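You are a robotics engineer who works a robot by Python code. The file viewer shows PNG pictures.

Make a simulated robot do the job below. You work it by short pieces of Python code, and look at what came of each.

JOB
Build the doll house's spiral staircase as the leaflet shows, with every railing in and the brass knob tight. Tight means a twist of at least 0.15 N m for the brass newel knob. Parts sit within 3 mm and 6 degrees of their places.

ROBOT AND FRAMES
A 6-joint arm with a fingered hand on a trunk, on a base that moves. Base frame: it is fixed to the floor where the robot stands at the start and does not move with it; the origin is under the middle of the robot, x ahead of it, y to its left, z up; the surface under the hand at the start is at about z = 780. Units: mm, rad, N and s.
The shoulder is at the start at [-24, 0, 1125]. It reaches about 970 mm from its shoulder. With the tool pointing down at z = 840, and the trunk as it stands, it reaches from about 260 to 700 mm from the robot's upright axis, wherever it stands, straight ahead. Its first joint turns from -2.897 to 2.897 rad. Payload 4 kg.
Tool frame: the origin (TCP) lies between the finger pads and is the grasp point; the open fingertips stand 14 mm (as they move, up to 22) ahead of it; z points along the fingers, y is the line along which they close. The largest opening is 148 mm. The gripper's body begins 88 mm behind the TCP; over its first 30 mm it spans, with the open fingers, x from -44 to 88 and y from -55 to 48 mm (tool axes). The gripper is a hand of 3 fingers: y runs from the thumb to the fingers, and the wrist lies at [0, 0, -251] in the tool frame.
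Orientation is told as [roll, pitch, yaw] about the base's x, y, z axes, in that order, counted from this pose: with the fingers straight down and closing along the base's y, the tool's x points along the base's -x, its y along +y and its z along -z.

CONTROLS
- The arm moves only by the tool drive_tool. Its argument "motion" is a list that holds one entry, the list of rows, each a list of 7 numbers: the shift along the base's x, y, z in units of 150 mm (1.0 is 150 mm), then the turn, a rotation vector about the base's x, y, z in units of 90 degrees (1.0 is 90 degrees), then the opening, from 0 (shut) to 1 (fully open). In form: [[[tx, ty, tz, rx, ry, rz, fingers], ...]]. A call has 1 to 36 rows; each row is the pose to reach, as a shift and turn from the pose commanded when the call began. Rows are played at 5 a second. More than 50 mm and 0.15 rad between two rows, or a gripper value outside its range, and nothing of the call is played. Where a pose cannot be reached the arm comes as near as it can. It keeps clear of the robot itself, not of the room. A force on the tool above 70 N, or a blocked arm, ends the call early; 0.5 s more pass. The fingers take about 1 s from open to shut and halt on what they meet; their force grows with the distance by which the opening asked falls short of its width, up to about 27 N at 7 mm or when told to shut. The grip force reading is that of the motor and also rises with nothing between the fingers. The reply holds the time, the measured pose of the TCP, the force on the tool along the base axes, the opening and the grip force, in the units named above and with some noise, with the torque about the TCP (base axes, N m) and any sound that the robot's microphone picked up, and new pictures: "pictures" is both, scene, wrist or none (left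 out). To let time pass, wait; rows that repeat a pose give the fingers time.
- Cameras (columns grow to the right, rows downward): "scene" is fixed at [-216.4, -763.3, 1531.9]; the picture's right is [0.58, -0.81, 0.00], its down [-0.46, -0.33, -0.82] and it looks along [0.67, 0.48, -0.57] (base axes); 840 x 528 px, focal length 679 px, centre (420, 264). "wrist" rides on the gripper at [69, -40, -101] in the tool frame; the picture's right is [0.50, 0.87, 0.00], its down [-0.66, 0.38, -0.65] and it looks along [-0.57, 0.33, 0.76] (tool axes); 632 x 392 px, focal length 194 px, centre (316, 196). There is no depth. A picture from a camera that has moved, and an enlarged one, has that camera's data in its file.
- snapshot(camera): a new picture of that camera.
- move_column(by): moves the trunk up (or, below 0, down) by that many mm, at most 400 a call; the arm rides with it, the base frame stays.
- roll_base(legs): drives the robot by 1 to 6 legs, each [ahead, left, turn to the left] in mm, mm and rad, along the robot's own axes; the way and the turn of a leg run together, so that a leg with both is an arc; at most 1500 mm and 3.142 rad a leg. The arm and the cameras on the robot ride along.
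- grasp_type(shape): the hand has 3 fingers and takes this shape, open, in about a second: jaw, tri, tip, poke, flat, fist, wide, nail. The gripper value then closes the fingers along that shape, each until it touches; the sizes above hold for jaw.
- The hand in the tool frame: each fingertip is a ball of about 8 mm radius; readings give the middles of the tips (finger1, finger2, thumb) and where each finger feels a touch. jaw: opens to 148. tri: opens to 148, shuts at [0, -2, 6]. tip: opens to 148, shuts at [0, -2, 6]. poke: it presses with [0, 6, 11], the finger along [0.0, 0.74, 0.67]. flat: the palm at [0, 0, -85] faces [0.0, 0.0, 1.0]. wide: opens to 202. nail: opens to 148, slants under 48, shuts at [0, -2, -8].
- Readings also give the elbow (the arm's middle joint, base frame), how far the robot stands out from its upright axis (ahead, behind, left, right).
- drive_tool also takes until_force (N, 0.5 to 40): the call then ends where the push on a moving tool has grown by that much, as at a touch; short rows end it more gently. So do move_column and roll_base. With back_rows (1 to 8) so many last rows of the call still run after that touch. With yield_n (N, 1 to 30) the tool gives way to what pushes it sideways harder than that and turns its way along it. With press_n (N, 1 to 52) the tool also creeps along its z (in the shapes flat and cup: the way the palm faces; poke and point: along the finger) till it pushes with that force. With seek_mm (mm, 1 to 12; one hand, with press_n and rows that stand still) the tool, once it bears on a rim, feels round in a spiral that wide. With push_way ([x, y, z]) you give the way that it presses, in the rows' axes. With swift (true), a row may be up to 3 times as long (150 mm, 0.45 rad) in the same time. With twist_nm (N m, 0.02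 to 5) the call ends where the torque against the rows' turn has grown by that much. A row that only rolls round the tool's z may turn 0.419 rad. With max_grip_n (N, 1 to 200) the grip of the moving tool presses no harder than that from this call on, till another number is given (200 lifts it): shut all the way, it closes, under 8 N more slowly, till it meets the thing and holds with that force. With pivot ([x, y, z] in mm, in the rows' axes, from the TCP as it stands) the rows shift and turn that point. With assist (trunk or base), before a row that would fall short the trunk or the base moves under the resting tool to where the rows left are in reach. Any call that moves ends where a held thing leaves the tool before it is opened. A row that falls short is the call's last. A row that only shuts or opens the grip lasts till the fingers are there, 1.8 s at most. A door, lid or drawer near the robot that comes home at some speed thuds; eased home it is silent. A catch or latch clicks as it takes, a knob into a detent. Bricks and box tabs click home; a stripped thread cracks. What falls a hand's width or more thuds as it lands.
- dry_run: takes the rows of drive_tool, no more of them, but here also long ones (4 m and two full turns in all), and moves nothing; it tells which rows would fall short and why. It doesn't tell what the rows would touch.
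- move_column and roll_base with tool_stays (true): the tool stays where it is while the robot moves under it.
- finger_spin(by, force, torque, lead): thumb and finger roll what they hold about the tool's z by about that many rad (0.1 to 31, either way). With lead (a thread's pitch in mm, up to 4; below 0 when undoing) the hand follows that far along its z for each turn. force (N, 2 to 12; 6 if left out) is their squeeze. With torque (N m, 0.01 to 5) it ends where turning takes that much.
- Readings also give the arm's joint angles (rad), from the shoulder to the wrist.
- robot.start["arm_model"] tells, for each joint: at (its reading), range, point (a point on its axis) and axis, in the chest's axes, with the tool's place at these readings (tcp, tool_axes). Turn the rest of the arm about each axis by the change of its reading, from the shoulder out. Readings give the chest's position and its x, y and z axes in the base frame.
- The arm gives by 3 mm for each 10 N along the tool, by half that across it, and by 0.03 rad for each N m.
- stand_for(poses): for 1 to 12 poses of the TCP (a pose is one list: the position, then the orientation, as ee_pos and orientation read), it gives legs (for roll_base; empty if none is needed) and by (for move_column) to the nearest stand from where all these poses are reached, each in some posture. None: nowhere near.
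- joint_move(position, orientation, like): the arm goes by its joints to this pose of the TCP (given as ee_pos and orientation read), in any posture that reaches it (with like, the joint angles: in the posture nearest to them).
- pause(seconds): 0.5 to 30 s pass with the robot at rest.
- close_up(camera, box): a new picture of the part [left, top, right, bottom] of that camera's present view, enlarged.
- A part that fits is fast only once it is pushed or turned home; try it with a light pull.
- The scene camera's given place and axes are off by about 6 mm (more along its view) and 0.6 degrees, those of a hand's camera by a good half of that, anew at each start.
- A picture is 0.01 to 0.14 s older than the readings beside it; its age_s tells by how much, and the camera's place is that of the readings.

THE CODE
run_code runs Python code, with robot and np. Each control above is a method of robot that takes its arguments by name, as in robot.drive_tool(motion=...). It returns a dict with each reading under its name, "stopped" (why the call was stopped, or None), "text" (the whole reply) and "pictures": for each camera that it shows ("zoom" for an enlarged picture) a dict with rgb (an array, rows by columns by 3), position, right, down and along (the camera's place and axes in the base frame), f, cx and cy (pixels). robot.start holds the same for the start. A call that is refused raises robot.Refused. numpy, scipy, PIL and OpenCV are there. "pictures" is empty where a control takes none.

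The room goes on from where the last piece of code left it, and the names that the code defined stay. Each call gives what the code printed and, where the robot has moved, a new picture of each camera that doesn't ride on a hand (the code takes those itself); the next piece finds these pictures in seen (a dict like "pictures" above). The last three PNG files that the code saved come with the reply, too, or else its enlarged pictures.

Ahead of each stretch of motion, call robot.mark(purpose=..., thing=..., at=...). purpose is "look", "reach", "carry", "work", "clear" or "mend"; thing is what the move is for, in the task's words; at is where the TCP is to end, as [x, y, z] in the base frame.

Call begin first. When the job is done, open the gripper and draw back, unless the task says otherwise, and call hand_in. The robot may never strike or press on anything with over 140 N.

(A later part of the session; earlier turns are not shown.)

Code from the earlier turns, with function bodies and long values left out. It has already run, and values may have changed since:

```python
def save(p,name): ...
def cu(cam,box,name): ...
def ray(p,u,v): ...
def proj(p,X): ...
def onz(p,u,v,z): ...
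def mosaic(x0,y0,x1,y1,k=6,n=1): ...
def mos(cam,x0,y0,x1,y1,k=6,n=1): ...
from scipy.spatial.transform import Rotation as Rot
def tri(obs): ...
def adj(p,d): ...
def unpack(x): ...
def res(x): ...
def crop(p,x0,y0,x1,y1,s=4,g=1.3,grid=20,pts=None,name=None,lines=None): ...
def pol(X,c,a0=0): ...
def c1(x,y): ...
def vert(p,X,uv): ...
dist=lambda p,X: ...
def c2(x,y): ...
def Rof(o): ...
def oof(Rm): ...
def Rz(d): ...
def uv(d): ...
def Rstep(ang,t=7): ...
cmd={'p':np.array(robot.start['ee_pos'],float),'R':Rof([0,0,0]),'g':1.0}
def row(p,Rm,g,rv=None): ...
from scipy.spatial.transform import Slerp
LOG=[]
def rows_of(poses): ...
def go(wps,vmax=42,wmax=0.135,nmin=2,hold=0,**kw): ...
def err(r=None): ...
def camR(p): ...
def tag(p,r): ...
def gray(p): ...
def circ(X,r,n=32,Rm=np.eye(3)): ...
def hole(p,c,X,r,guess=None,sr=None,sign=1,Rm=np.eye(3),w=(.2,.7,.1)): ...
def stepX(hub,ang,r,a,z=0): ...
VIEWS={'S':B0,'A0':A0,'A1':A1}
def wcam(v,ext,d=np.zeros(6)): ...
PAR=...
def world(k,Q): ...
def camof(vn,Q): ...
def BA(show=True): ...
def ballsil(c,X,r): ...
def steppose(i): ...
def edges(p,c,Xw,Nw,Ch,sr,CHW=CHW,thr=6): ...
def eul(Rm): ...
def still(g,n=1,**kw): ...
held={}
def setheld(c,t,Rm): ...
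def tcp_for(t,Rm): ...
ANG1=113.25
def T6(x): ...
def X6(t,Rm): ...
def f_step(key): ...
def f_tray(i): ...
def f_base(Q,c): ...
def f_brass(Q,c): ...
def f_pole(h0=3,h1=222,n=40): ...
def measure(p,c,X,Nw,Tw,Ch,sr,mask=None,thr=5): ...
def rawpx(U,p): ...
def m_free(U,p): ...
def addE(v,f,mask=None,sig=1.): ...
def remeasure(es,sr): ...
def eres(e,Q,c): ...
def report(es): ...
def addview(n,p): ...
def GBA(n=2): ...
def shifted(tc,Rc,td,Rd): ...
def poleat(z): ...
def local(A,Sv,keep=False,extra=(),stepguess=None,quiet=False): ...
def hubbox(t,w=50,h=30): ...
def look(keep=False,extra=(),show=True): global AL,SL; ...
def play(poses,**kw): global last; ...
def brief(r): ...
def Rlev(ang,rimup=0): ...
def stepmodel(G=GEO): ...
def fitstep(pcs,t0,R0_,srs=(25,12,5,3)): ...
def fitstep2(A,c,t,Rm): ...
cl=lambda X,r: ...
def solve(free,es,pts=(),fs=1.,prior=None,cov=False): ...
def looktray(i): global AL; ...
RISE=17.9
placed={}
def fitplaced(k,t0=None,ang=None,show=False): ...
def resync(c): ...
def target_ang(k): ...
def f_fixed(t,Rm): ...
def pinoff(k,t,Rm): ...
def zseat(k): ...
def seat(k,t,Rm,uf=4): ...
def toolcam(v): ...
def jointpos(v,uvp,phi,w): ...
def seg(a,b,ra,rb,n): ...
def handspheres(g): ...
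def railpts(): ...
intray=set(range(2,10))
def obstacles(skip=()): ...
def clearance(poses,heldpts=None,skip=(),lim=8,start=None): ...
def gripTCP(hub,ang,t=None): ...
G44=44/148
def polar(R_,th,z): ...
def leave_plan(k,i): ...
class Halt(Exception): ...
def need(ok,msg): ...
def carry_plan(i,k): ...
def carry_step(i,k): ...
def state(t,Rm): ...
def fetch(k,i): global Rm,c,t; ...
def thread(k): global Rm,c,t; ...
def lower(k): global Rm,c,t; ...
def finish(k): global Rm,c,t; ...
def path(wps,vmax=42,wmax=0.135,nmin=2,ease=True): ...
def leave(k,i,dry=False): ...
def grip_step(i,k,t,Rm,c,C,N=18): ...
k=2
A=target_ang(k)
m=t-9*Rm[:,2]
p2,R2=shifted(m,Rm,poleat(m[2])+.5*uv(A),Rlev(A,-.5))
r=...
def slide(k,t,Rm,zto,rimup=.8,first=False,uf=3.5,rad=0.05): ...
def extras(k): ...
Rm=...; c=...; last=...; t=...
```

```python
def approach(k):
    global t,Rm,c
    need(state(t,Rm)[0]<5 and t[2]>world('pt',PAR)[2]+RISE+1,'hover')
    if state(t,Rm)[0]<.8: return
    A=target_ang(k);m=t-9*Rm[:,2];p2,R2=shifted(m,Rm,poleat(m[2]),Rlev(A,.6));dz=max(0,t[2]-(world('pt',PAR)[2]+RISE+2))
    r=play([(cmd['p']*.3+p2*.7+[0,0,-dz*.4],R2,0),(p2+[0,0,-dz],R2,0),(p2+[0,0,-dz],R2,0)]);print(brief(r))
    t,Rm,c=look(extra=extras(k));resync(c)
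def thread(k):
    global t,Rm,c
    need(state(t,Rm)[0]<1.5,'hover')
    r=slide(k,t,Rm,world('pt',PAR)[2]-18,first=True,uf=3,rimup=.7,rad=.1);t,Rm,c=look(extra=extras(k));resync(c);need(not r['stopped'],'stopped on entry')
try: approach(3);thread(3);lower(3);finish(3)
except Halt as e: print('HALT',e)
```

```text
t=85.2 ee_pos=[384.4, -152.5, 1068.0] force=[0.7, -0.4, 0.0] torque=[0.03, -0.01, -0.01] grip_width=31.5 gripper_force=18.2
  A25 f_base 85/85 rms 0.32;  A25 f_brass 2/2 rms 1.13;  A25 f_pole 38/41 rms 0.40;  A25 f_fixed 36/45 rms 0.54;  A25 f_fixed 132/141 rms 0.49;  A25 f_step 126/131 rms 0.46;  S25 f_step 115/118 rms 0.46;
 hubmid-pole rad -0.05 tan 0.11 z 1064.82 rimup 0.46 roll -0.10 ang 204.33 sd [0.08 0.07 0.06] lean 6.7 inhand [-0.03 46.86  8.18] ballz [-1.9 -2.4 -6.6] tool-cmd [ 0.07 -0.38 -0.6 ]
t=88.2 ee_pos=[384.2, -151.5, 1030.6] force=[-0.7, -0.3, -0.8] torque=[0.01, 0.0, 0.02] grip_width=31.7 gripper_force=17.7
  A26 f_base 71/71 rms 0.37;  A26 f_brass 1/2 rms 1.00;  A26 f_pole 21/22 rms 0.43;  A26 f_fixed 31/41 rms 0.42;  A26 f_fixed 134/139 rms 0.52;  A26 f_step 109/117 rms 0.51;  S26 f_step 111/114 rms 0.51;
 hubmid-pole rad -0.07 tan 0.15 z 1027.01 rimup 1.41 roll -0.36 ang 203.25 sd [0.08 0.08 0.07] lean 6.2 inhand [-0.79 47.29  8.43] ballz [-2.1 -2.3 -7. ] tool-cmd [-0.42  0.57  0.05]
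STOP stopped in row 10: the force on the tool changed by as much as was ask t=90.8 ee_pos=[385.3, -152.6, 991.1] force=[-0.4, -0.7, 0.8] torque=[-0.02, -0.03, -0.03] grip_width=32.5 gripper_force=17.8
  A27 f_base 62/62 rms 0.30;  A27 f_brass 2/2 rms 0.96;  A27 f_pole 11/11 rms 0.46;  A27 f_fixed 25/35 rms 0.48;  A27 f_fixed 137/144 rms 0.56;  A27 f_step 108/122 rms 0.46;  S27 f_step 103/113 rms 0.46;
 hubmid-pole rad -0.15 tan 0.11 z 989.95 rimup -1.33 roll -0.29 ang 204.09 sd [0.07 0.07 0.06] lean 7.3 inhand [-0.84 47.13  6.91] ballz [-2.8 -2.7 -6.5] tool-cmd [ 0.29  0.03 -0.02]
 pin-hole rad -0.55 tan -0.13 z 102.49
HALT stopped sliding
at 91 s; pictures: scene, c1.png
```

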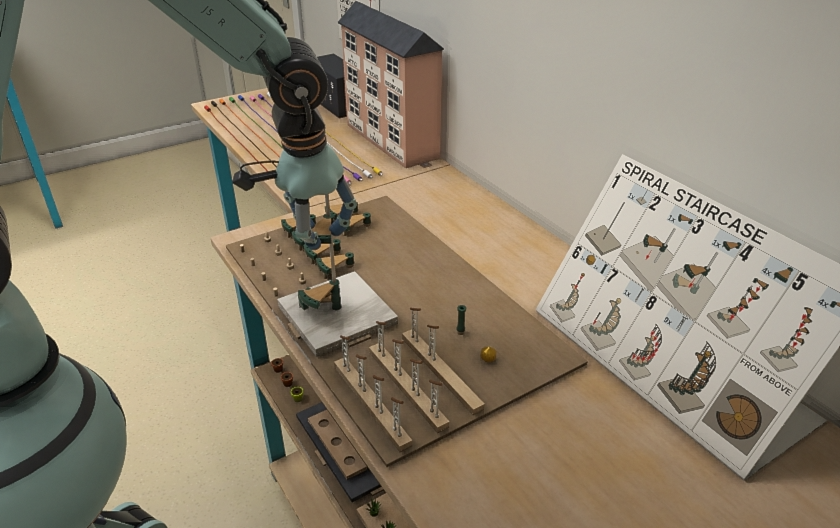

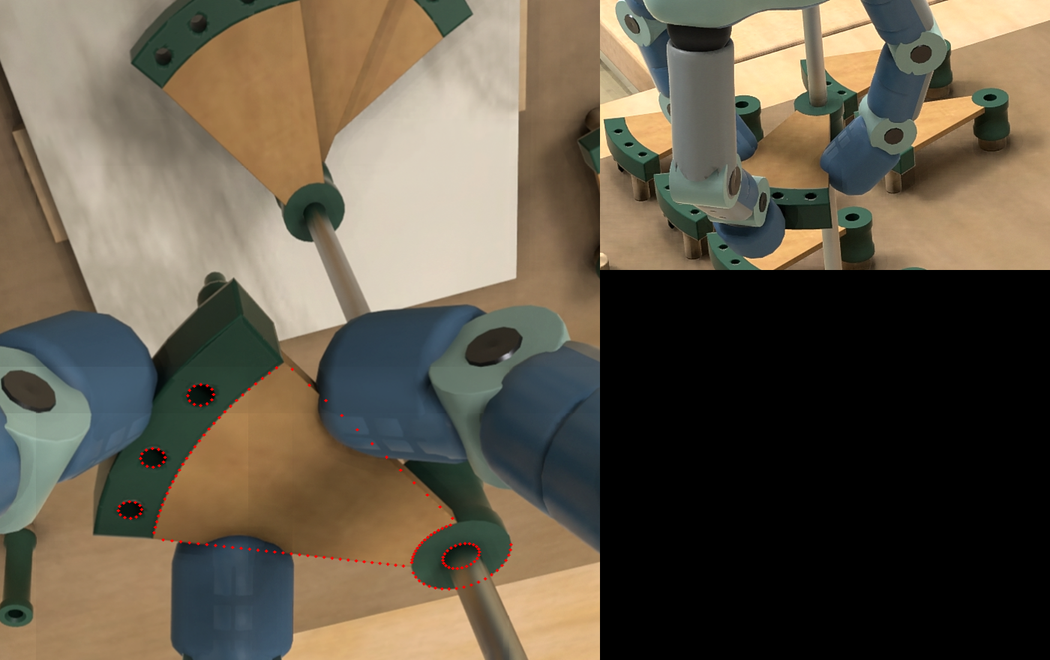

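```python
def lower(k,rad=.25,rimup=1.0,first=False):
    global t,Rm,c
    need(state(t,Rm)[0]<.6,'state')
    r=slide(k,t,Rm,zseat(k)+7+2.2,rimup=rimup,rad=rad,first=first);t,Rm,c=look(extra=extras(k));resync(c);d=pinoff(k,t,Rm);need(not r['stopped'],'stopped sliding')
try: lower(3,rad=.35,rimup=.6,first=True);finish(3)
except Halt as e: print('HALT',e)
```

```text
STOP stopped in row 7: the force on the tool changed by as much as was aske t=92.7 ee_pos=[383.9, -151.7, 984.7] force=[0.6, -0.6, 0.0] torque=[-0.02, 0.0, -0.04] grip_width=31.5 gripper_force=17.6
  A28 f_base 61/61 rms 0.31;  A28 f_brass 1/2 rms 0.74;  A28 f_pole 7/7 rms 0.56;  A28 f_fixed 23/36 rms 0.48;  A28 f_fixed 131/137 rms 0.52;  A28 f_step 109/119 rms 0.50;  S28 f_step 102/114 rms 0.46;
 hubmid-pole rad 0.07 tan 0.02 z 983.31 rimup 0.13 roll -0.07 ang 203.77 sd [0.07 0.07 0.07] lean 5.3 inhand [-1.13 47.39  6.75] ballz [-2.8 -2.5 -6.1] tool-cmd [0.14 0.25 1.17]
 pin-hole rad 0.07 tan -0.29 z 97.17
HALT stopped sliding
at 93 s; pictures: scene, c1.png
```

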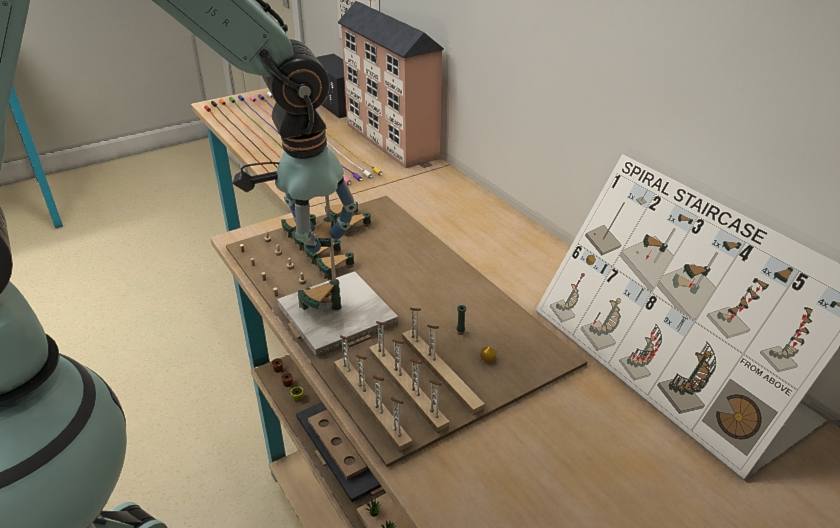

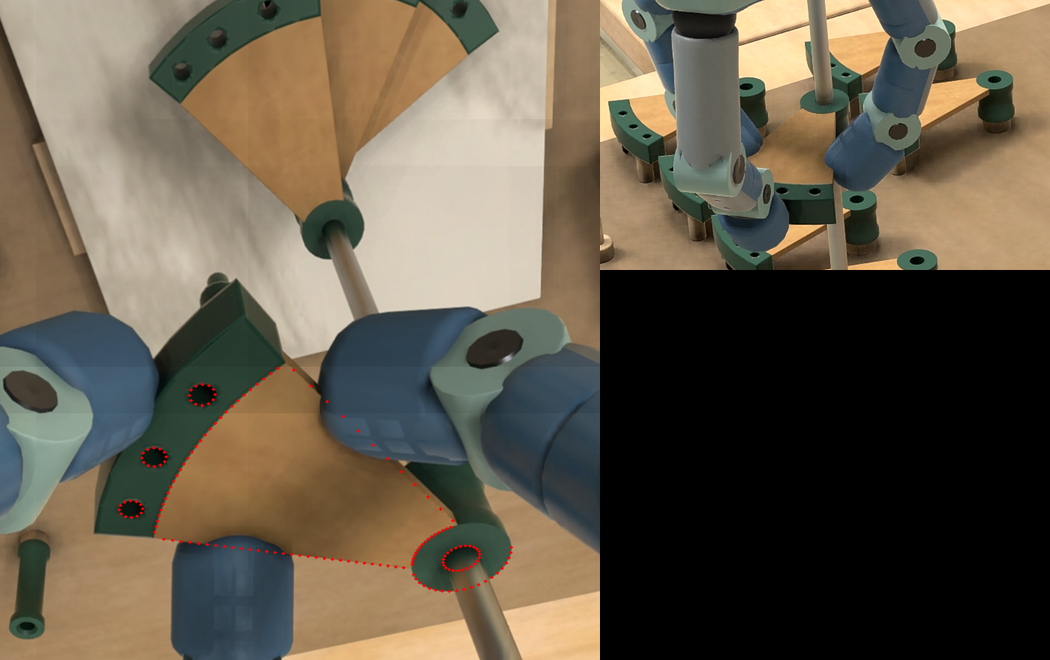

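```python
print(last['text'])
for r_,c_ in LOG[-22:]: print(r_['t'],r_['ee_pos'],r_['joint angles'],r_['force'],r_['torque'],r_['chest position'],bool(r_['stopped']))
```

```text
t: 92.7
ee_pos: [383.9, -151.7, 984.7]
orientation: [0.093, -0.005, -1.143]
force: [0.6, -0.6, 0.0]
torque: [-0.02, 0.0, -0.04]
grip_width: 31.5
gripper_force: 17.6
shape: jaw
fingertips: [[18.9, 13.1, 5.3], [-20.0, 13.7, 4.7], [0.3, -19.8, 4.6]]
touch: [[13.5, 11.4, 5.1], [-15.3, 11.8, 4.8], [0.2, -14.7, 5.2]]
joint angles: [0.412, 0.211, 0.0, 2.075, 0.19, 0.674, -0.981]
elbow: [129.5, -46.1, 1469.0]
joints allow a turn about the tool's z of: [4.014, -1.92]
trunk travel left (down, up): [-275.0, 42.0]
robot x, y, heading: [-1.5, 1.8, -0.0]
stands out: [439.0, 278.0, 355.0, 260.0]
chest position: [-53.8, -0.1, 1128.8]
chest axes: [[0.9912, 0.0, -0.1324], [0.0, 1.0, 0.0], [0.1324, 0.0, 0.9912]]
stopped in row 7: the force on the tool changed by as much as was asked; the commanded pose now lies on the row's line, as far along as the tool got
46.3 [390.1, -107.2, 857.8] [0.241, 0.471, 0.0, 2.157, 0.038, 0.307, 0.344] [-0.3, 0.3, 0.0] [0.0, 0.0, -0.02] [-54.0, -0.1, 1128.8] False
48.3 [391.4, -106.4, 845.1] [0.241, 0.504, 0.0, 2.149, 0.051, 0.284, 0.347] [-0.3, -0.2, 3.8] [-0.02, -0.05, 0.0] [-54.1, -0.1, 1128.8] False
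49.2 [390.5, -106.8, 844.1] [0.241, 0.506, 0.0, 2.149, 0.051, 0.284, 0.347] [-0.5, -0.9, 0.2] [0.01, 0.0, 0.02] [-54.0, -0.1, 1128.8] False
51.6 [459.8, 99.2, 815.8] [-0.236, 0.654, 0.0, 1.93, -0.314, 0.342, 0.901] [-0.2, 0.2, 0.0] [-0.01, -0.02, 0.0] [-54.0, -0.1, 1128.8] False
52.9 [461.2, 99.5, 821.1] [-0.237, 0.644, 0.0, 1.932, -0.314, 0.347, 0.901] [-0.4, 0.6, 2.2] [-0.06, -0.03, 0.01] [-54.2, -0.1, 1128.8] False
53.6 [461.2, 99.6, 823.0] [-0.237, 0.642, 0.0, 1.932, -0.312, 0.349, 0.899] [-1.0, 0.9, 5.4] [-0.01, -0.1, 0.02] [-54.4, -0.1, 1128.8] False
56.0 [461.3, 99.1, 818.8] [-0.236, 0.653, 0.0, 1.925, -0.309, 0.347, 0.894] [0.8, -0.7, 0.1] [-0.01, -0.01, -0.01] [-54.0, -0.1, 1128.8] False
57.0 [461.0, 98.3, 818.8] [-0.234, 0.651, 0.0, 1.93, -0.304, 0.342, 0.862] [-0.5, 0.8, -0.4] [0.01, 0.03, -0.01] [-54.0, -0.2, 1128.8] False
60.4 [380.6, -126.1, 1070.4] [0.339, 0.033, 0.0, 2.028, 0.086, 0.864, -0.279] [-0.5, 0.2, 0.1] [0.02, -0.01, 0.0] [-54.0, -0.1, 1128.8] False
63.1 [381.6, -129.9, 1050.5] [0.34, 0.07, 0.0, 2.051, 0.091, 0.803, -0.297] [-2.3, -0.4, -0.5] [0.0, 0.02, -0.02] [-54.5, -0.0, 1128.8] True
64.1 [382.3, -128.5, 1051.3] [0.344, 0.075, 0.0, 2.037, 0.103, 0.826, -0.298] [-0.4, -0.1, 0.1] [0.0, 0.02, 0.01] [-54.1, -0.1, 1128.8] False
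65.7 [383.1, -127.9, 1025.6] [0.344, 0.117, 0.0, 2.066, 0.117, 0.764, -0.312] [1.2, 0.1, 0.2] [0.01, 0.03, -0.04] [-53.9, -0.2, 1128.8] False
72.3 [382.2, -128.7, 872.5] [0.325, 0.442, 0.0, 2.14, 0.185, 0.386, -0.4] [-0.4, 0.2, -0.8] [0.04, -0.04, 0.0] [-53.9, -0.1, 1128.8] False
74.1 [382.8, -128.1, 863.3] [0.323, 0.466, 0.0, 2.14, 0.194, 0.361, -0.389] [0.2, 0.3, 0.7] [-0.01, -0.04, 0.0] [-53.9, -0.1, 1128.8] False
75.2 [382.8, -128.1, 863.3] [0.323, 0.464, 0.0, 2.14, 0.192, 0.361, -0.389] [0.6, -0.2, 1.0] [-0.01, 0.01, -0.03] [-54.0, -0.1, 1128.8] False
78.6 [480.0, 150.6, 817.7] [-0.328, 0.7, 0.0, 1.819, -0.33, 0.408, 1.004] [-0.2, 1.3, 0.0] [0.01, 0.03, -0.03] [-54.0, -0.1, 1128.8] False
79.7 [480.0, 150.4, 817.8] [-0.328, 0.698, 0.0, 1.819, -0.33, 0.41, 1.002] [0.2, 0.0, -0.3] [-0.02, 0.04, 0.02] [-53.9, -0.1, 1128.8] False
83.7 [387.7, -151.4, 1071.0] [0.433, 0.08, 0.0, 1.97, 0.187, 0.902, -0.944] [-0.1, 0.7, -0.4] [0.03, -0.02, 0.02] [-53.9, -0.1, 1128.8] False
85.2 [384.4, -152.5, 1068.0] [0.442, 0.087, 0.0, 1.976, 0.195, 0.902, -0.976] [0.7, -0.4, 0.0] [0.03, -0.01, -0.01] [-53.9, -0.1, 1128.8] False
88.2 [384.2, -151.5, 1030.6] [0.429, 0.14, 0.0, 2.026, 0.199, 0.803, -0.974] [-0.7, -0.3, -0.8] [0.01, 0.0, 0.02] [-53.9, -0.1, 1128.8] False
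90.8 [385.3, -152.6, 991.1] [0.431, 0.197, 0.0, 2.084, 0.246, 0.67, -1.042] [-0.4, -0.7, 0.8] [-0.02, -0.03, -0.03] [-54.0, -0.1, 1128.8] True
92.7 [383.9, -151.7, 984.7] [0.412, 0.211, 0.0, 2.075, 0.19, 0.674, -0.981] [0.6, -0.6, 0.0] [-0.02, 0.0, -0.04] [-53.8, -0.1, 1128.8] True
at 93 s; pictures: none, as the robot has not moved
```

```python
def slide(k,t,Rm,zto,rimup=.8,first=False,uf=3.5,rad=0.05,ga=1.):
    lean=np.degrees(np.arccos(-cmd['R'][2,2]));lmin=np.degrees(np.arctan((53.5-held['t'][1])/107));rimup=max(-.6,min(rimup,np.degrees(Rm[2,0])+lean-lmin))
    A=target_ang(k);a_=np.degrees(X6(t,Rm)[5]);A=A-(1-ga)*((A-a_+180)%360-180)
    m=t-9*Rm[:,2];p2,R2=shifted(m,Rm,poleat(m[2])+rad*uv(A),Rlev(A,rimup));dz=t[2]-zto
    drift=(poleat(zto)-poleat(t[2]))*[1,1,0]
    zs=([0,.3,1.5,3.5,6,9] if first else [1.5,5]);zs+=list(np.arange(zs[-1]+(4 if first else 5),dz-3,4 if first and dz<60 else 5))+[dz-1,dz]
    ps=[(p2+drift*z/dz+[0,0,-z],R2,0) for z in zs]
    if len(ps)>36: ps=ps[:6]+[ps[j] for j in np.linspace(6,len(ps)-3,28).round().astype(int)]+ps[-2:]
    r=play(ps,until_force=uf);print(brief(r));return r
def lower(k,rad=.15,rimup=1.4,first=False):
    global t,Rm,c
    need(state(t,Rm)[0]<.6,'state')
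    r=slide(k,t,Rm,zseat(k)+7+2.2,rimup=rimup,rad=rad,first=first,uf=4.5,ga=.6);t,Rm,c=look(extra=extras(k));resync(c);d=pinoff(k,t,Rm);need(not r['stopped'],'stopped sliding')
try: lower(3,first=True);finish(3)
except Halt as e: print('HALT',e)
```

```text
t=98.0 ee_pos=[384.6, -152.3, 894.1] force=[1.4, -0.3, 1.0] torque=[0.03, -0.05, -0.06] grip_width=31.8 gripper_force=17.6
  A29 f_base 43/43 rms 0.32;  A29 f_brass 2/5 rms 1.00;  A29 f_pole 0/0 rms 0.00;  A29 f_fixed 29/41 rms 0.54;  A29 f_fixed 40/51 rms 0.72;  A29 f_step 109/118 rms 0.51;  S29 f_step 105/112 rms 0.48;
 hubmid-pole rad 0.06 tan -0.09 z 891.55 rimup 0.09 roll -0.10 ang 203.79 sd [0.06 0.05 0.06] lean 4.0 inhand [-1.27 47.46  5.68] ballz [-3.  -2.7 -5.4] tool-cmd [-0.16  0.1   1.15]
 pin-hole rad 0.08 tan -0.33 z 5.38
 pin-hole rad 0.08 tan -0.33 z 5.38
t=100.1 ee_pos=[384.2, -153.9, 880.8] force=[0.9, -0.4, 1.9] torque=[-0.03, -0.07, -0.08] grip_width=32.0 gripper_force=18.2
  A30 f_base 35/35 rms 0.41;  A30 f_brass 1/1 rms 1.04;  A30 f_pole 0/0 rms 0.00;  A30 f_fixed 28/38 rms 0.66;  A30 f_fixed 26/32 rms 0.74;  A30 f_step 112/119 rms 0.57;  S30 f_step 107/114 rms 0.48;
 hubmid-pole rad -0.13 tan -0.10 z 880.13 rimup -0.97 roll 0.36 ang 204.07 sd [0.06 0.05 0.07] lean 4.1 inhand [-1.17 47.57  4.97] ballz [-3.  -3.  -4.9] tool-cmd [-0.18  0.16  0.72]
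 pin-hole rad -0.43 tan -0.06 z -7.17
above seat -0.07
at 100 s; pictures: scene, c1.png
```

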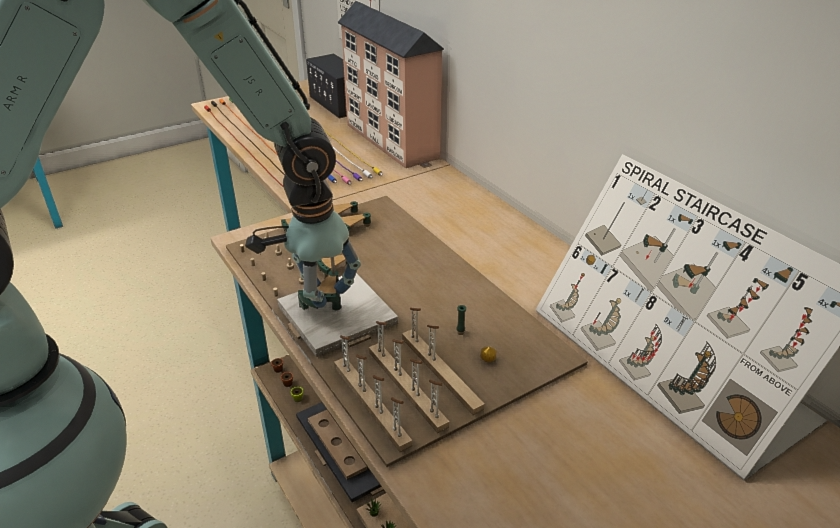

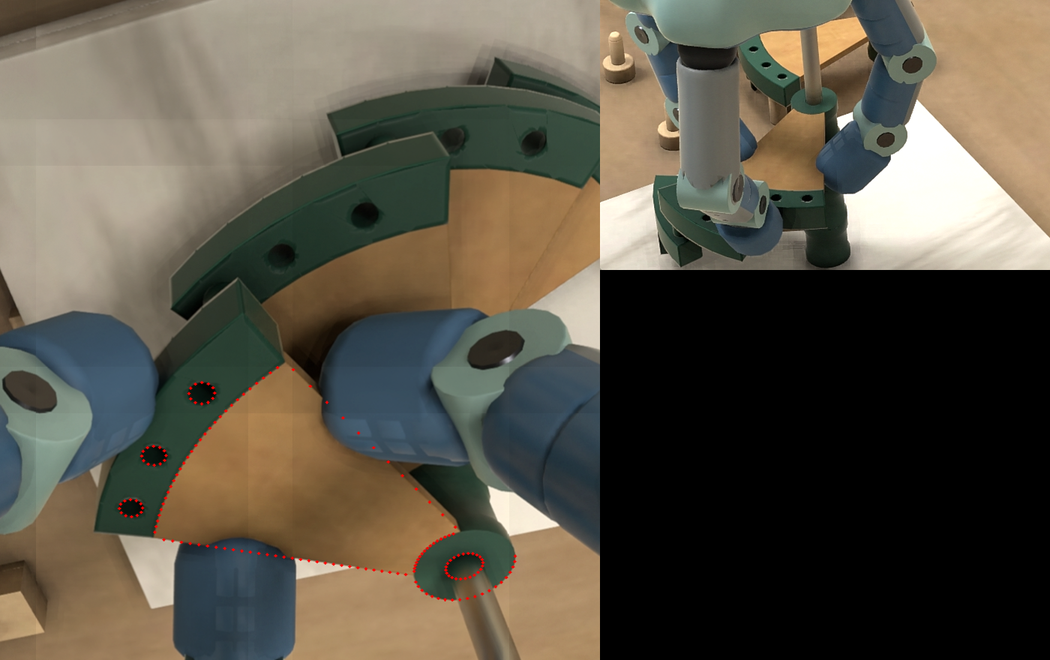

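```python
xfree=[None]
def relaxed(t,Rm,g=.75):
    if xfree[0] is None: return t,Rm
    dx=g*(held['t'][0]-xfree[0]);D=Rz(np.degrees(-dx/44));C=t+44*Rm[:,0];return C+D@(t-C),D@Rm
def slide(k,t,Rm,zto,rimup=.8,first=False,uf=3.5,rad=0.05,ga=1.):
    t,Rm=relaxed(t,Rm)
    lean=np.degrees(np.arccos(-cmd['R'][2,2]));lmin=np.degrees(np.arctan((54-held['t'][1])/107));rimup=max(-.6,min(rimup,np.degrees(Rm[2,0])+lean-lmin))
    A=target_ang(k)
    m=t-9*Rm[:,2];p2,R2=shifted(m,Rm,poleat(m[2])+rad*uv(A),Rlev(A,rimup));dz=t[2]-zto
    drift=(poleat(zto)-poleat(t[2]))*[1,1,0]
    zs=([0,.3,1.5,3.5,6,9] if first else [1.5,5]);zs+=list(np.arange(zs[-1]+(4 if first else 5),dz-3,4 if first and dz<60 else 5))+[dz-1,dz]
    ps=[(p2+drift*z/dz+[0,0,-z],R2,0) for z in zs]
    if len(ps)>36: ps=ps[:6]+[ps[j] for j in np.linspace(6,len(ps)-3,28).round().astype(int)]+ps[-2:]
    r=play(ps,until_force=uf);print(brief(r));return r
def thread(k):
    global t,Rm,c
    need(state(t,Rm)[0]<1.5,'hover');xfree[0]=held['t'][0]
    r=slide(k,t,Rm,world('pt',PAR)[2]-18,first=True,uf=3.5,rimup=1.1,rad=.15);t,Rm,c=look(extra=extras(k));resync(c);need(not r['stopped'],'stopped on entry')
def finish(k):
    global t,Rm,c
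    d=pinoff(k,t,Rm);need(np.linalg.norm(d[:2])<2 and d[2]>0.3,'pin')
    r=seat(k,*relaxed(t,Rm,.5));t,Rm,c=look(extra=extras(k));pinoff(k,t,Rm);print('above seat',round(t[2]-zseat(k),2));resync(c);need(abs(t[2]-zseat(k))<.7,'not seated');placed[k]=(t,Rm);xfree[0]=None
def carry_plan(i,k):
    PT=world('pt',PAR);A=target_ang(k);h,an=steppose(i);turn=A-an-(360 if k>=8 else 0)
    h0=dict(held);held['t']=held['t']+[-.6,1.9,-1.5];held['R']=held['R']@Rot.from_euler('y',.8,degrees=True).as_matrix()
    pe,Re=tcp_for(PT+[0,0,RISE+5],Rlev(A,.8))
    p0=cmd['p'].copy();ps=[(p0+[0,0,6],cmd['R'],0),(p0+[0,0,20],cmd['R'],0)]
    d=h-PT;d[2]=0;L=np.linalg.norm(d);e=d/L
    wps=[tcp_for(np.r_[h[:2],h[2]+70],Rz(an+turn*.1))+(0,),tcp_for(PT+e*max(L*.8,min(L,140))+[0,0,-40],Rz(an+turn*.45))+(0,),tcp_for(PT+e*L*.5+[0,0,54],Rz(an+turn*.8))+(0,),tcp_for(PT+e*6+[0,0,40],Rz(an+turn*.99))+(0,),(pe,Re,0)]
    c0=dict(cmd);cmd.update(p=ps[-1][0]);ps+=path(wps);cmd.update(c0);held.update(h0)
    return ps
def whole(k,i):
    try: fetch(k,i);approach(k);thread(k);lower(k);finish(k)
    except Halt as e: print('HALT',e)
whole(4,4)
```

```text
15 {('pole', 'palm'): (7.1, 0), ('step4', 'tip'): (4.3, 0), ('tray4', 'tip'): (4.3, 14), ('tray5', 'tip'): (4.1, 14)}
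t=105.1 ee_pos=[510.9, -40.3, 817.3] force=[0.2, -0.3, -0.1] mean force=[0.13, 0.0, -0.02] torque=[0.03, -0.03, -0.01] grip_width=43.8 gripper_force=0.1
 tray 4 {'n': 147, 'tot': 159} centre in step frame [43.57  1.8  -3.56] ballz [-1.8 -2.  -6.9] tilt [ -0.04   0.1  158.29] inhand [ 1.39 43.66  8.53]
  tmpS f_step 149/155 rms 0.43;
 placed 4: h 71.87 (17.97) ang 203.75 (nom 203.25) rimup -1.11 roll 0.15 [ 0.   -0.03]
t=106.3 ee_pos=[509.9, -38.8, 818.1] force=[-1.0, 0.5, -0.2] torque=[-0.02, 0.01, 0.01] grip_width=33.2 gripper_force=18.1 [[15.0, 8.5, 5.3], [-14.6, 8.9, 5.4], [0.6, -16.8, 4.9]]
 tray 4 {'n': 127, 'tot': 142} centre in step frame [45.07 -0.45 -3.89] ballz [-2.2 -2.6 -6.8] tilt [ -0.79  -0.5  158.57] inhand [-0.62 45.2   7.66]
16 {('pole', 'held'): (4.6, 15)}
t=109.9 ee_pos=[400.0, -170.5, 1069.9] force=[0.6, -0.2, -0.1] torque=[-0.01, -0.02, 0.0] grip_width=33.1 gripper_force=17.6
  A31 f_base 68/90 rms 0.42;  A31 f_brass 1/2 rms 1.47;  A31 f_pole 32/32 rms 0.36;  A31 f_fixed 36/44 rms 0.67;  A31 f_fixed 131/142 rms 0.52;  A31 f_step 131/140 rms 0.50;  S31 f_step 90/91 rms 0.37;
 hubmid-pole rad -0.58 tan 0.47 z 1067.73 rimup 0.58 roll 0.21 ang 233.61 sd [0.1  0.09 0.07] lean 6.1 inhand [-0.42 45.96  7.35] ballz [-2.5 -2.7 -6.8] tool-cmd [1.57 0.93 0.2 ]
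t=113.2 ee_pos=[398.6, -169.6, 1032.1] force=[0.5, -1.0, 0.0] torque=[0.03, -0.03, -0.08] grip_width=32.5 gripper_force=18.0
  A32 f_base 47/51 rms 0.55;  A32 f_brass 1/2 rms 0.39;  A32 f_pole 15/16 rms 0.38;  A32 f_fixed 31/40 rms 0.61;  A32 f_fixed 130/144 rms 0.53;  A32 f_step 107/121 rms 0.47;  S32 f_step 70/80 rms 0.51;
 hubmid-pole rad -0.22 tan 0.01 z 1028.78 rimup 0.30 roll 0.12 ang 232.86 sd [0.1  0.09 0.08] lean 5.6 inhand [-1.45 46.03  6.73] ballz [-2.6 -2.9 -6.5] tool-cmd [-0.54  0.67  0.77]
t=118.8 ee_pos=[399.8, -171.5, 909.2] force=[1.0, 0.0, 0.3] torque=[0.05, 0.0, 0.02] grip_width=33.0 gripper_force=18.4
  A33 f_base 44/44 rms 0.59;  A33 f_brass 1/1 rms 0.54;  A33 f_pole 0/0 rms 0.00;  A33 f_fixed 13/39 rms 0.95;  A33 f_fixed 39/51 rms 0.48;  A33 f_step 112/123 rms 0.50;  S33 f_step 62/71 rms 0.48;
 hubmid-pole rad 0.06 tan 0.00 z 907.49 rimup 1.30 roll -0.05 ang 233.79 sd [0.07 0.06 0.08] lean 4.9 inhand [-0.47 46.51  6.63] ballz [-3.1 -3.1 -6.9] tool-cmd [-0.02 -0.49 -0.35]
 pin-hole rad 0.38 tan 0.10 z 4.58
 pin-hole rad 0.38 tan 0.10 z 4.58
t=120.8 ee_pos=[399.8, -171.0, 898.2] force=[-0.6, 0.2, 2.7] torque=[0.02, -0.06, -0.01] grip_width=33.0 gripper_force=18.3
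  A34 f_base 40/40 rms 0.56;  A34 f_brass 0/0 rms 0.00;  A34 f_pole 0/0 rms 0.00;  A34 f_fixed 7/25 rms 0.78;  A34 f_fixed 28/33 rms 0.65;  A34 f_step 113/124 rms 0.52;  S34 f_step 64/73 rms 0.52;
 hubmid-pole rad 0.03 tan 0.16 z 898.26 rimup -1.04 roll 0.54 ang 233.69 sd [0.07 0.07 0.08] lean 6.0 inhand [-0.28 46.36  5.24] ballz [-3.6 -3.7 -6.8] tool-cmd [ 0.21 -0.07  0.3 ]
 pin-hole rad -0.36 tan 0.14 z -7.04
above seat 0.06
at 121 s; pictures: scene, c1.png
```

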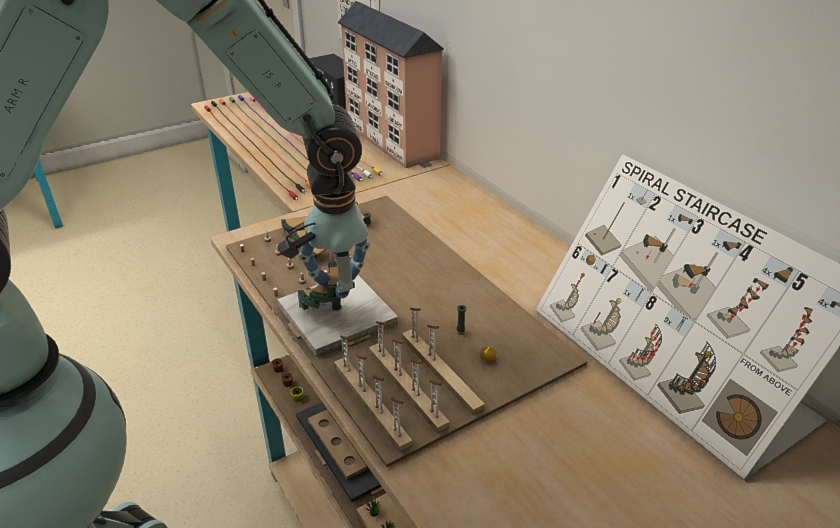

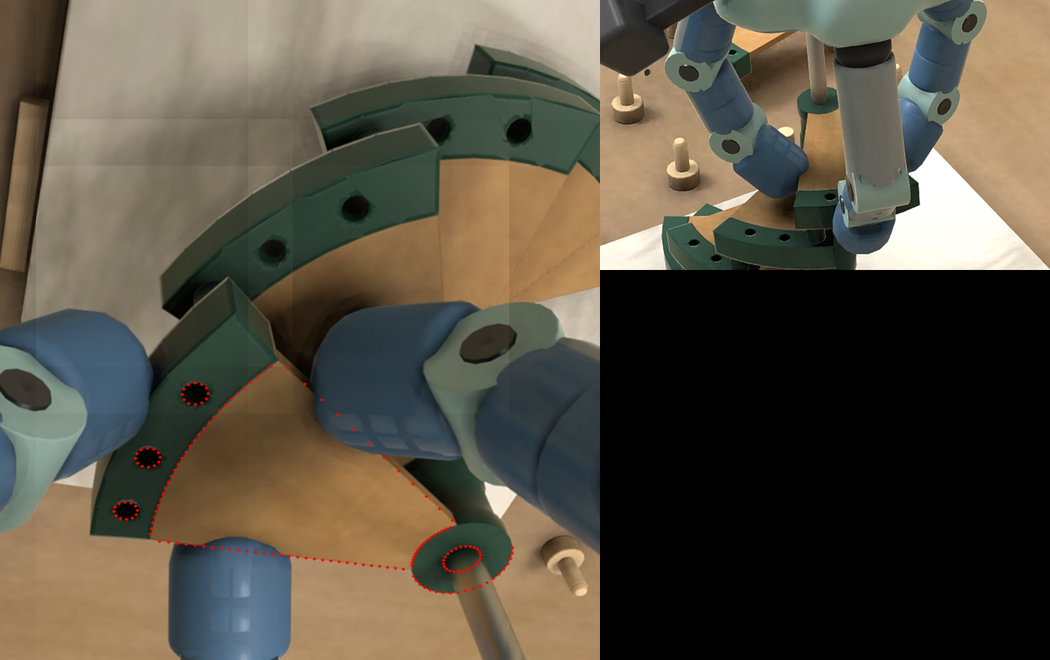

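```python
def checkbase(update=False):
    p=mos('scene',270,175,405,360);addview('tmpS',p);B=PAR['base'].copy()
    es=[dict(v='tmpS',f=f_base,mask=None,sig=1.),dict(v='tmpS',f=f_pole(),mask=None,sig=1.5)]
    for sr in(5,3):
        remeasure(es,sr);solve(['base'],es,prior=lambda Q:np.r_[(Q['base'][2]-B[2])*1e3,(Q['base'][4]-B[4])*1e3])
    report(es);print(' base shift',(PAR['base']-B).round(2));del VIEWS['tmpS']
    if not update: PAR['base']=B
checkbase()
whole(5,5)
```

```text
tmpS f_base 77/79 rms 0.29;  tmpS f_pole 12/13 rms 0.76;
 base shift [-0.06 -0.02  0.   -0.    0.  ]
19 {('pole', 'palm'): (8.0, 0), ('step5', 'tip'): (4.7, 0), ('tray5', 'tip'): (4.3, 18), ('tray6', 'tip'): (4.1, 18)}
t=126.4 ee_pos=[533.2, 12.7, 819.1] force=[-0.3, -0.3, -0.1] mean force=[-0.37, -0.07, -0.22] torque=[0.01, 0.02, 0.03] grip_width=43.6 gripper_force=0.2
 tray 5 {'n': 140, 'tot': 158} centre in step frame [43.76  1.03 -2.48] ballz [-0.6 -1.1 -5.7] tilt [ -0.08   0.09 158.11] inhand [ 0.85 43.7   9.49]
  tmpS f_step 153/158 rms 0.43;
 placed 5: h 89.85 (17.97) ang 233.71 (nom 233.25) rimup -1.11 roll -0.01 [0. 0.]
t=127.7 ee_pos=[531.0, 12.4, 816.9] force=[-0.1, -0.7, 0.6] torque=[0.02, -0.03, -0.01] grip_width=36.4 gripper_force=13.3 [[15.3, 9.0, 4.1], [-15.4, 8.6, 4.1], [0.8, -17.6, 4.8]]
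HALT grip
at 128 s; pictures: scene, c1.png
```

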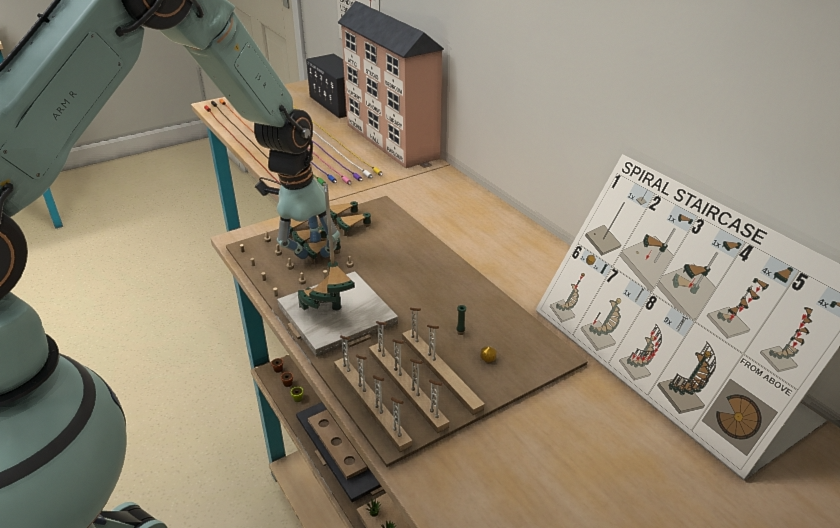

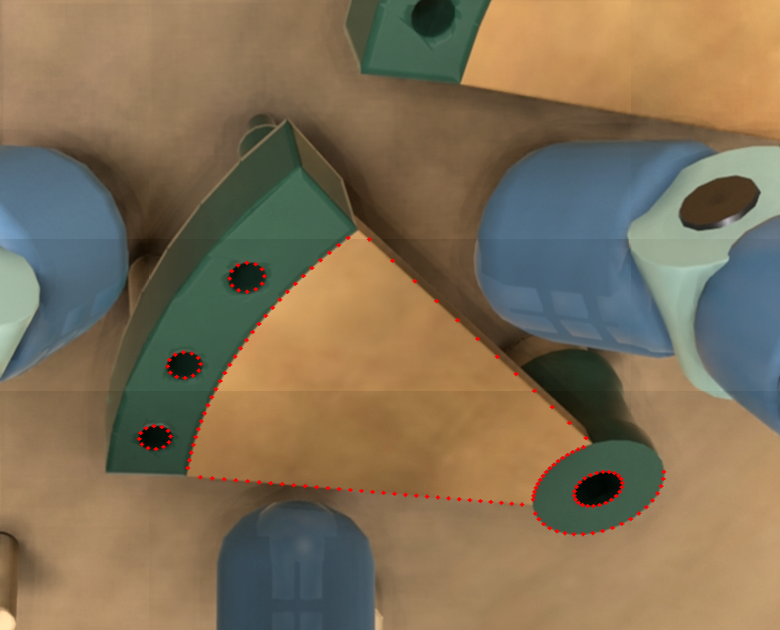

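```python
print(last['text'])
t,Rm,c,C=looktray(5)
```

```text
t: 127.7
ee_pos: [531.0, 12.4, 816.9]
orientation: [0.135, 0.012, -1.948]
force: [-0.1, -0.7, 0.6]
torque: [0.02, -0.03, -0.01]
grip_width: 36.4
gripper_force: 13.3
shape: jaw
fingertips: [[20.1, 10.9, 4.4], [-19.7, 10.5, 4.2], [0.3, -23.1, 3.9]]
touch: [[15.3, 9.0, 4.1], [-15.4, 8.6, 4.1], [0.8, -17.6, 4.8]]
joint angles: [-0.042, 0.731, 0.0, 1.723, -0.119, 0.429, 0.522]
elbow: [285.2, 11.9, 1338.8]
joints allow a turn about the tool's z of: [2.443, -3.491]
trunk travel left (down, up): [-275.0, 42.0]
robot x, y, heading: [-1.5, 1.8, -0.0]
stands out: [583.0, 278.0, 355.0, 260.0]
chest position: [-54.0, -0.1, 1128.8]
chest axes: [[0.9912, 0.0, -0.1322], [0.0, 1.0, 0.0], [0.1322, 0.0, 0.9912]]
 tray 5 {'n': 126, 'tot': 146} centre in step frame [44.36  0.33 -4.93] ballz [-3.5 -3.7 -7.6] tilt [ -0.06  -1.29 157.63] inhand [-0.22 44.64  6.14]
at 128 s; pictures: c1.png
```

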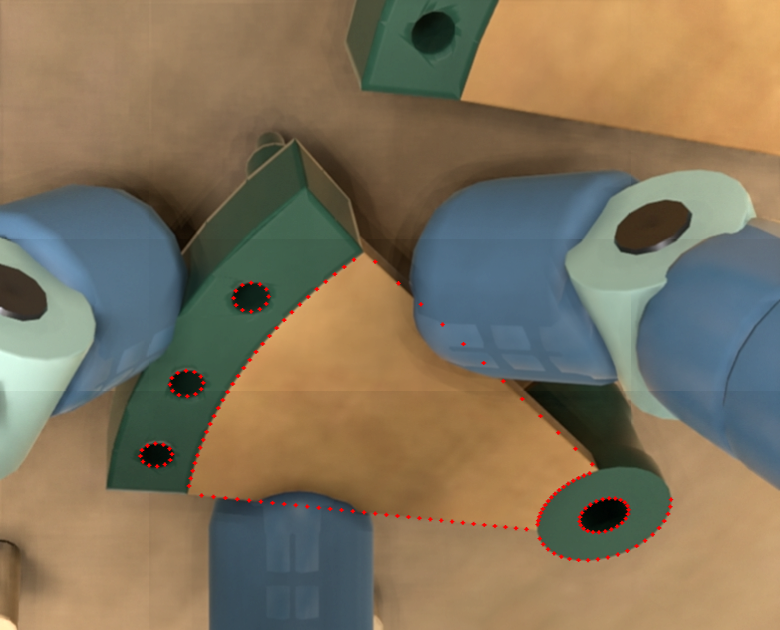

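```python
def grip_step(i,k,t,Rm,c,C,N=18):
    pg,Rg=gripTCP(t,np.degrees(X6(t,Rm)[5]));d=pg-c['tp'];d[2]=-1.2-(C[2]+1.47)
    need(np.linalg.norm(d)<3.5,f'grasp offset {d}')
    Rn=Rg if Rot.from_matrix(Rg@c['tR'].T).magnitude()>.015 else cmd['R']
    ps=[(cmd['p']+d*[.7,.7,1],Rn,39/148)] if (np.linalg.norm(d[:2])>1.4 or abs(d[2])>.9) else []
    q=ps[0] if ps else (cmd['p'].copy(),cmd['R'],0)
    r=play(ps+[(q[0],q[1],0)],max_grip_n=N);print(brief(r),r.get('touch'))
    need(r['force'][2]<2,'pressing')
    if r['gripper_force']<8: r=still(0,1);print(brief(r))
    need(28<r['grip_width']<38 and r['gripper_force']>8,'grip')
    t,Rm,c,C=looktray(i);resync(c);intray.discard(i);held['g']=31/148;return t,Rm,c
resync(c);intray.discard(5)
try:
    carry_step(5,5);t,Rm,c=look(extra=extras(5));resync(c);approach(5);thread(5);lower(5);finish(5)
except Halt as e: print('HALT',e)
```

```text
19 {('pole', 'held'): (4.6, 18)}
t=131.8 ee_pos=[422.6, -181.2, 1070.3] force=[-0.5, -0.8, -0.3] torque=[-0.01, 0.03, 0.01] grip_width=34.7 gripper_force=12.9
  A35 f_base 80/80 rms 0.29;  A35 f_brass 1/2 rms 0.99;  A35 f_pole 22/24 rms 0.40;  A35 f_fixed 36/45 rms 0.59;  A35 f_fixed 133/144 rms 0.50;  A35 f_step 133/141 rms 0.49;  S35 f_step 111/116 rms 0.37;
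 hubmid-pole rad 2.16 tan -0.31 z 1067.33 rimup 1.61 roll -1.08 ang 263.78 sd [0.1  0.1  0.08] lean 4.8 inhand [-0.83 45.72  6.82] ballz [-3.2 -2.7 -7. ] tool-cmd [-0.23 -1.25  1.36]
t=132.6 ee_pos=[422.3, -179.0, 1067.2] force=[0.8, 0.0, -0.1] torque=[0.04, 0.02, 0.01] grip_width=34.9 gripper_force=12.7
  A36 f_base 85/85 rms 0.31;  A36 f_brass 1/2 rms 0.76;  A36 f_pole 21/24 rms 0.39;  A36 f_fixed 36/44 rms 0.69;  A36 f_fixed 131/144 rms 0.51;  A36 f_step 134/142 rms 0.53;  S36 f_step 113/120 rms 0.39;
 hubmid-pole rad -1.35 tan 0.07 z 1064.97 rimup 0.66 roll 0.07 ang 263.72 sd [0.1  0.1  0.08] lean 5.8 inhand [-0.81 45.72  6.76] ballz [-3.3 -2.8 -7. ] tool-cmd [ 0.25  1.35 -0.32]
t=135.7 ee_pos=[423.5, -179.1, 1031.0] force=[0.9, 0.7, -0.2] torque=[0.03, 0.02, -0.02] grip_width=34.7 gripper_force=12.8
  A37 f_base 77/77 rms 0.26;  A37 f_brass 2/3 rms 1.27;  A37 f_pole 13/13 rms 0.53;  A37 f_fixed 30/39 rms 0.52;  A37 f_fixed 135/147 rms 0.50;  A37 f_step 119/133 rms 0.46;  S37 f_step 104/109 rms 0.50;
 hubmid-pole rad -0.29 tan 0.42 z 1028.47 rimup 0.45 roll 0.12 ang 263.86 sd [0.09 0.09 0.08] lean 5.8 inhand [-0.56 45.93  6.58] ballz [-3.3 -2.9 -7. ] tool-cmd [0.66 0.06 0.52]
t=140.7 ee_pos=[422.0, -179.2, 926.5] force=[-0.2, 2.1, -0.1] torque=[0.03, 0.04, -0.02] grip_width=35.0 gripper_force=12.6
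  A38 f_base 50/51 rms 0.34;  A38 f_brass 0/0 rms 0.00;  A38 f_pole 0/0 rms 0.00;  A38 f_fixed 31/41 rms 0.59;  A38 f_fixed 40/49 rms 0.45;  A38 f_step 113/123 rms 0.48;  S38 f_step 111/119 rms 0.38;
 hubmid-pole rad 0.14 tan 0.05 z 926.80 rimup 0.21 roll 0.16 ang 263.47 sd [0.06 0.07 0.08] lean 4.7 inhand [-0.74 46.21  5.16] ballz [-3.9 -3.6 -6.8] tool-cmd [-0.06 -0.32  0.11]
 pin-hole rad 0.16 tan -0.11 z 4.85
 pin-hole rad 0.16 tan -0.11 z 4.85
t=142.8 ee_pos=[422.3, -178.9, 916.1] force=[1.0, -0.9, 1.5] torque=[0.06, -0.02, -0.03] grip_width=34.9 gripper_force=12.7
  A39 f_base 48/48 rms 0.30;  A39 f_brass 0/0 rms 0.00;  A39 f_pole 0/0 rms 0.00;  A39 f_fixed 29/37 rms 0.54;  A39 f_fixed 25/32 rms 0.73;  A39 f_step 110/122 rms 0.47;  S39 f_step 110/114 rms 0.48;
 hubmid-pole rad -0.08 tan -0.01 z 916.18 rimup -0.97 roll 0.49 ang 263.45 sd [0.06 0.08 0.09] lean 4.7 inhand [-0.73 45.78  4.06] ballz [-4.2 -4.1 -6.5] tool-cmd [-0.23  0.44  0.53]
 pin-hole rad -0.38 tan -0.23 z -6.99
above seat -0.0
at 143 s; pictures: scene, c1.png
```

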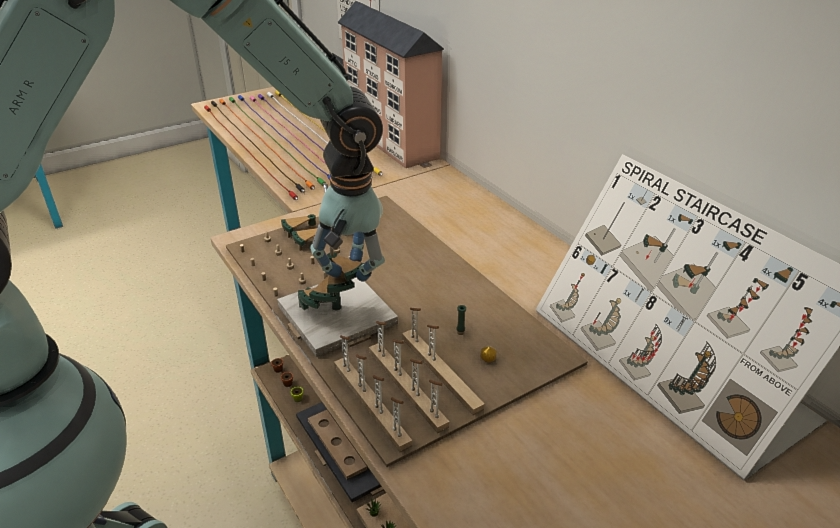

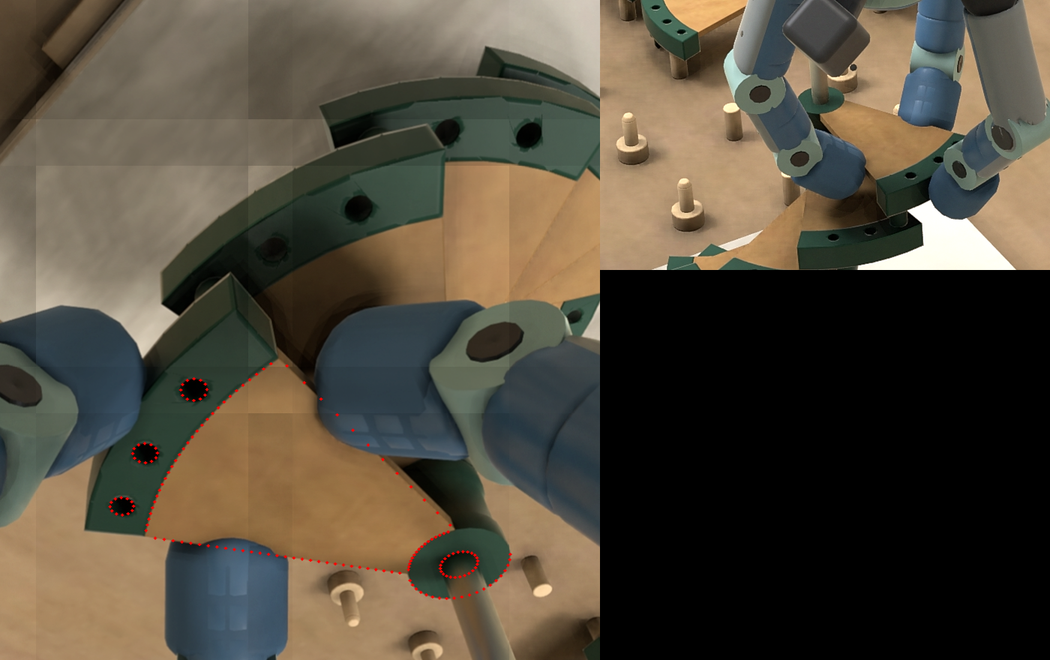

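```python
def leave_plan(k,i):
    A=ANG1+30*k;hub,an=steppose(i);pg,Rg=gripTCP(hub,an);p0=cmd['p'].copy();z0=p0[2]
    d=pg-PAR['base'][:3];thg=np.degrees(np.arctan2(d[1],d[0]));A_=A if k<8 else A-360
    wps=[(p0+2*uv(A)+[0,0,16],Rstep(A,6),G44)]
    ths=np.linspace(A,thg+360,max(3,int((thg+360-A)/35)+2))[:-1]
    for n,th in enumerate(ths):
        f=n/len(ths);wps.append((polar((82 if n==0 else 115+70*f),th+(8 if n==0 else 0),z0+28-f*f*(z0-870)*.8),Rstep(A_+(an-A_)*min(1,f*1.1),7),G44))
    wps+=[(pg+[0,0,42]-[0,6,0],Rg,G44),(pg+[0,0,20],Rg,G44),(pg,Rg,G44)]
    return wps
def approach(k):
    global t,Rm,c
    need(state(t,Rm)[0]<5 and t[2]>world('pt',PAR)[2]+RISE+1,'hover')
    if state(t,Rm)[0]<.8: return
    A=target_ang(k);m=t-9*Rm[:,2];p2,R2=shifted(m,Rm,.15*m+.85*poleat(m[2]),Rlev(A,.9));dz=max(0,t[2]-(world('pt',PAR)[2]+RISE+2))
    r=play([(cmd['p']*.4+p2*.6+[0,0,-dz*.4],Slerp([0,1],Rot.from_matrix([cmd['R'],R2]))(.6).as_matrix(),0)]+[(p2+[0,0,-dz],R2,0)]*3);print(brief(r))
    t,Rm,c=look(extra=extras(k));resync(c)
whole(6,6)
```

```text
22 {('pole', 'palm'): (6.0, 0), ('step6', 'tip'): (4.8, 0), ('tray6', 'tip'): (4.3, 21), ('tray7', 'tip'): (4.0, 21)}
t=149.1 ee_pos=[552.5, 62.8, 817.2] force=[0.3, 0.1, -1.1] mean force=[0.16, -0.19, 0.11] torque=[-0.02, 0.01, 0.0] grip_width=43.1 gripper_force=0.0
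 tray 6 {'n': 141, 'tot': 160} centre in step frame [43.86  1.17 -2.07] ballz [-0.3 -0.5 -5.4] tilt [ -0.07   0.08 158.19] inhand [ 1.03 43.73 10.07]
  tmpS f_step 155/157 rms 0.37;
 placed 6: h 107.60 (17.93) ang 263.45 (nom 263.25) rimup -1.10 roll 0.18 [-0.   -0.01]
t=150.2 ee_pos=[551.1, 63.8, 818.1] force=[-2.1, 1.0, -0.2] mean force=[-0.58, 0.29, 0.32] torque=[0.03, 0.05, 0.01] grip_width=28.9 gripper_force=12.8 [[14.6, 10.6, 5.5], [-14.4, 9.0, 6.6], [0.5, -16.8, 6.5]]
 tray 6 {'n': 134, 'tot': 149} centre in step frame [44.84  0.94 -2.32] ballz [-0.8 -0.5 -5.7] tilt [  0.46   0.05 158.6 ] inhand [ 1.09 44.72  9.99]
23 {('pole', 'held'): (4.6, 22)}
t=155.2 ee_pos=[446.0, -177.1, 1073.4] force=[0.1, -0.2, 0.1] torque=[-0.01, -0.04, 0.03] grip_width=29.2 gripper_force=12.8
  A40 f_base 88/88 rms 0.37;  A40 f_brass 3/4 rms 0.89;  A40 f_pole 17/19 rms 0.77;  A40 f_fixed 33/42 rms 0.59;  A40 f_fixed 130/141 rms 0.63;  A40 f_step 128/141 rms 0.47;  S40 f_step 114/117 rms 0.38;
 hubmid-pole rad -0.16 tan -0.33 z 1069.96 rimup -0.37 roll 1.31 ang 293.42 sd [0.08 0.08 0.06] lean 6.6 inhand [ 0.47 46.9   8.22] ballz [-1.1 -2.  -5.5] tool-cmd [-0.22 -0.25  1.29]
STOP stopped in row 15: the force on the tool changed by as much as was ask t=158.8 ee_pos=[447.0, -177.4, 1034.0] force=[-0.4, 0.6, 2.2] torque=[0.05, 0.01, -0.01] grip_width=28.2 gripper_force=15.7
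  A41 f_base 64/64 rms 0.38;  A41 f_brass 0/2 rms 0.00;  A41 f_pole 3/5 rms 0.62;  A41 f_fixed 34/43 rms 0.67;  A41 f_fixed 120/125 rms 0.67;  A41 f_step 122/132 rms 0.54;  S41 f_step 94/104 rms 0.44;
 hubmid-pole rad -0.14 tan 0.41 z 1032.30 rimup -1.46 roll 0.03 ang 293.63 sd [0.07 0.08 0.07] lean 5.2 inhand [ 0.79 47.86  5.99] ballz [-1.8 -2.8 -4.6] tool-cmd [ 0.9  -0.55  0.6 ]
HALT stopped on entry
at 159 s; pictures: scene, c1.png
```

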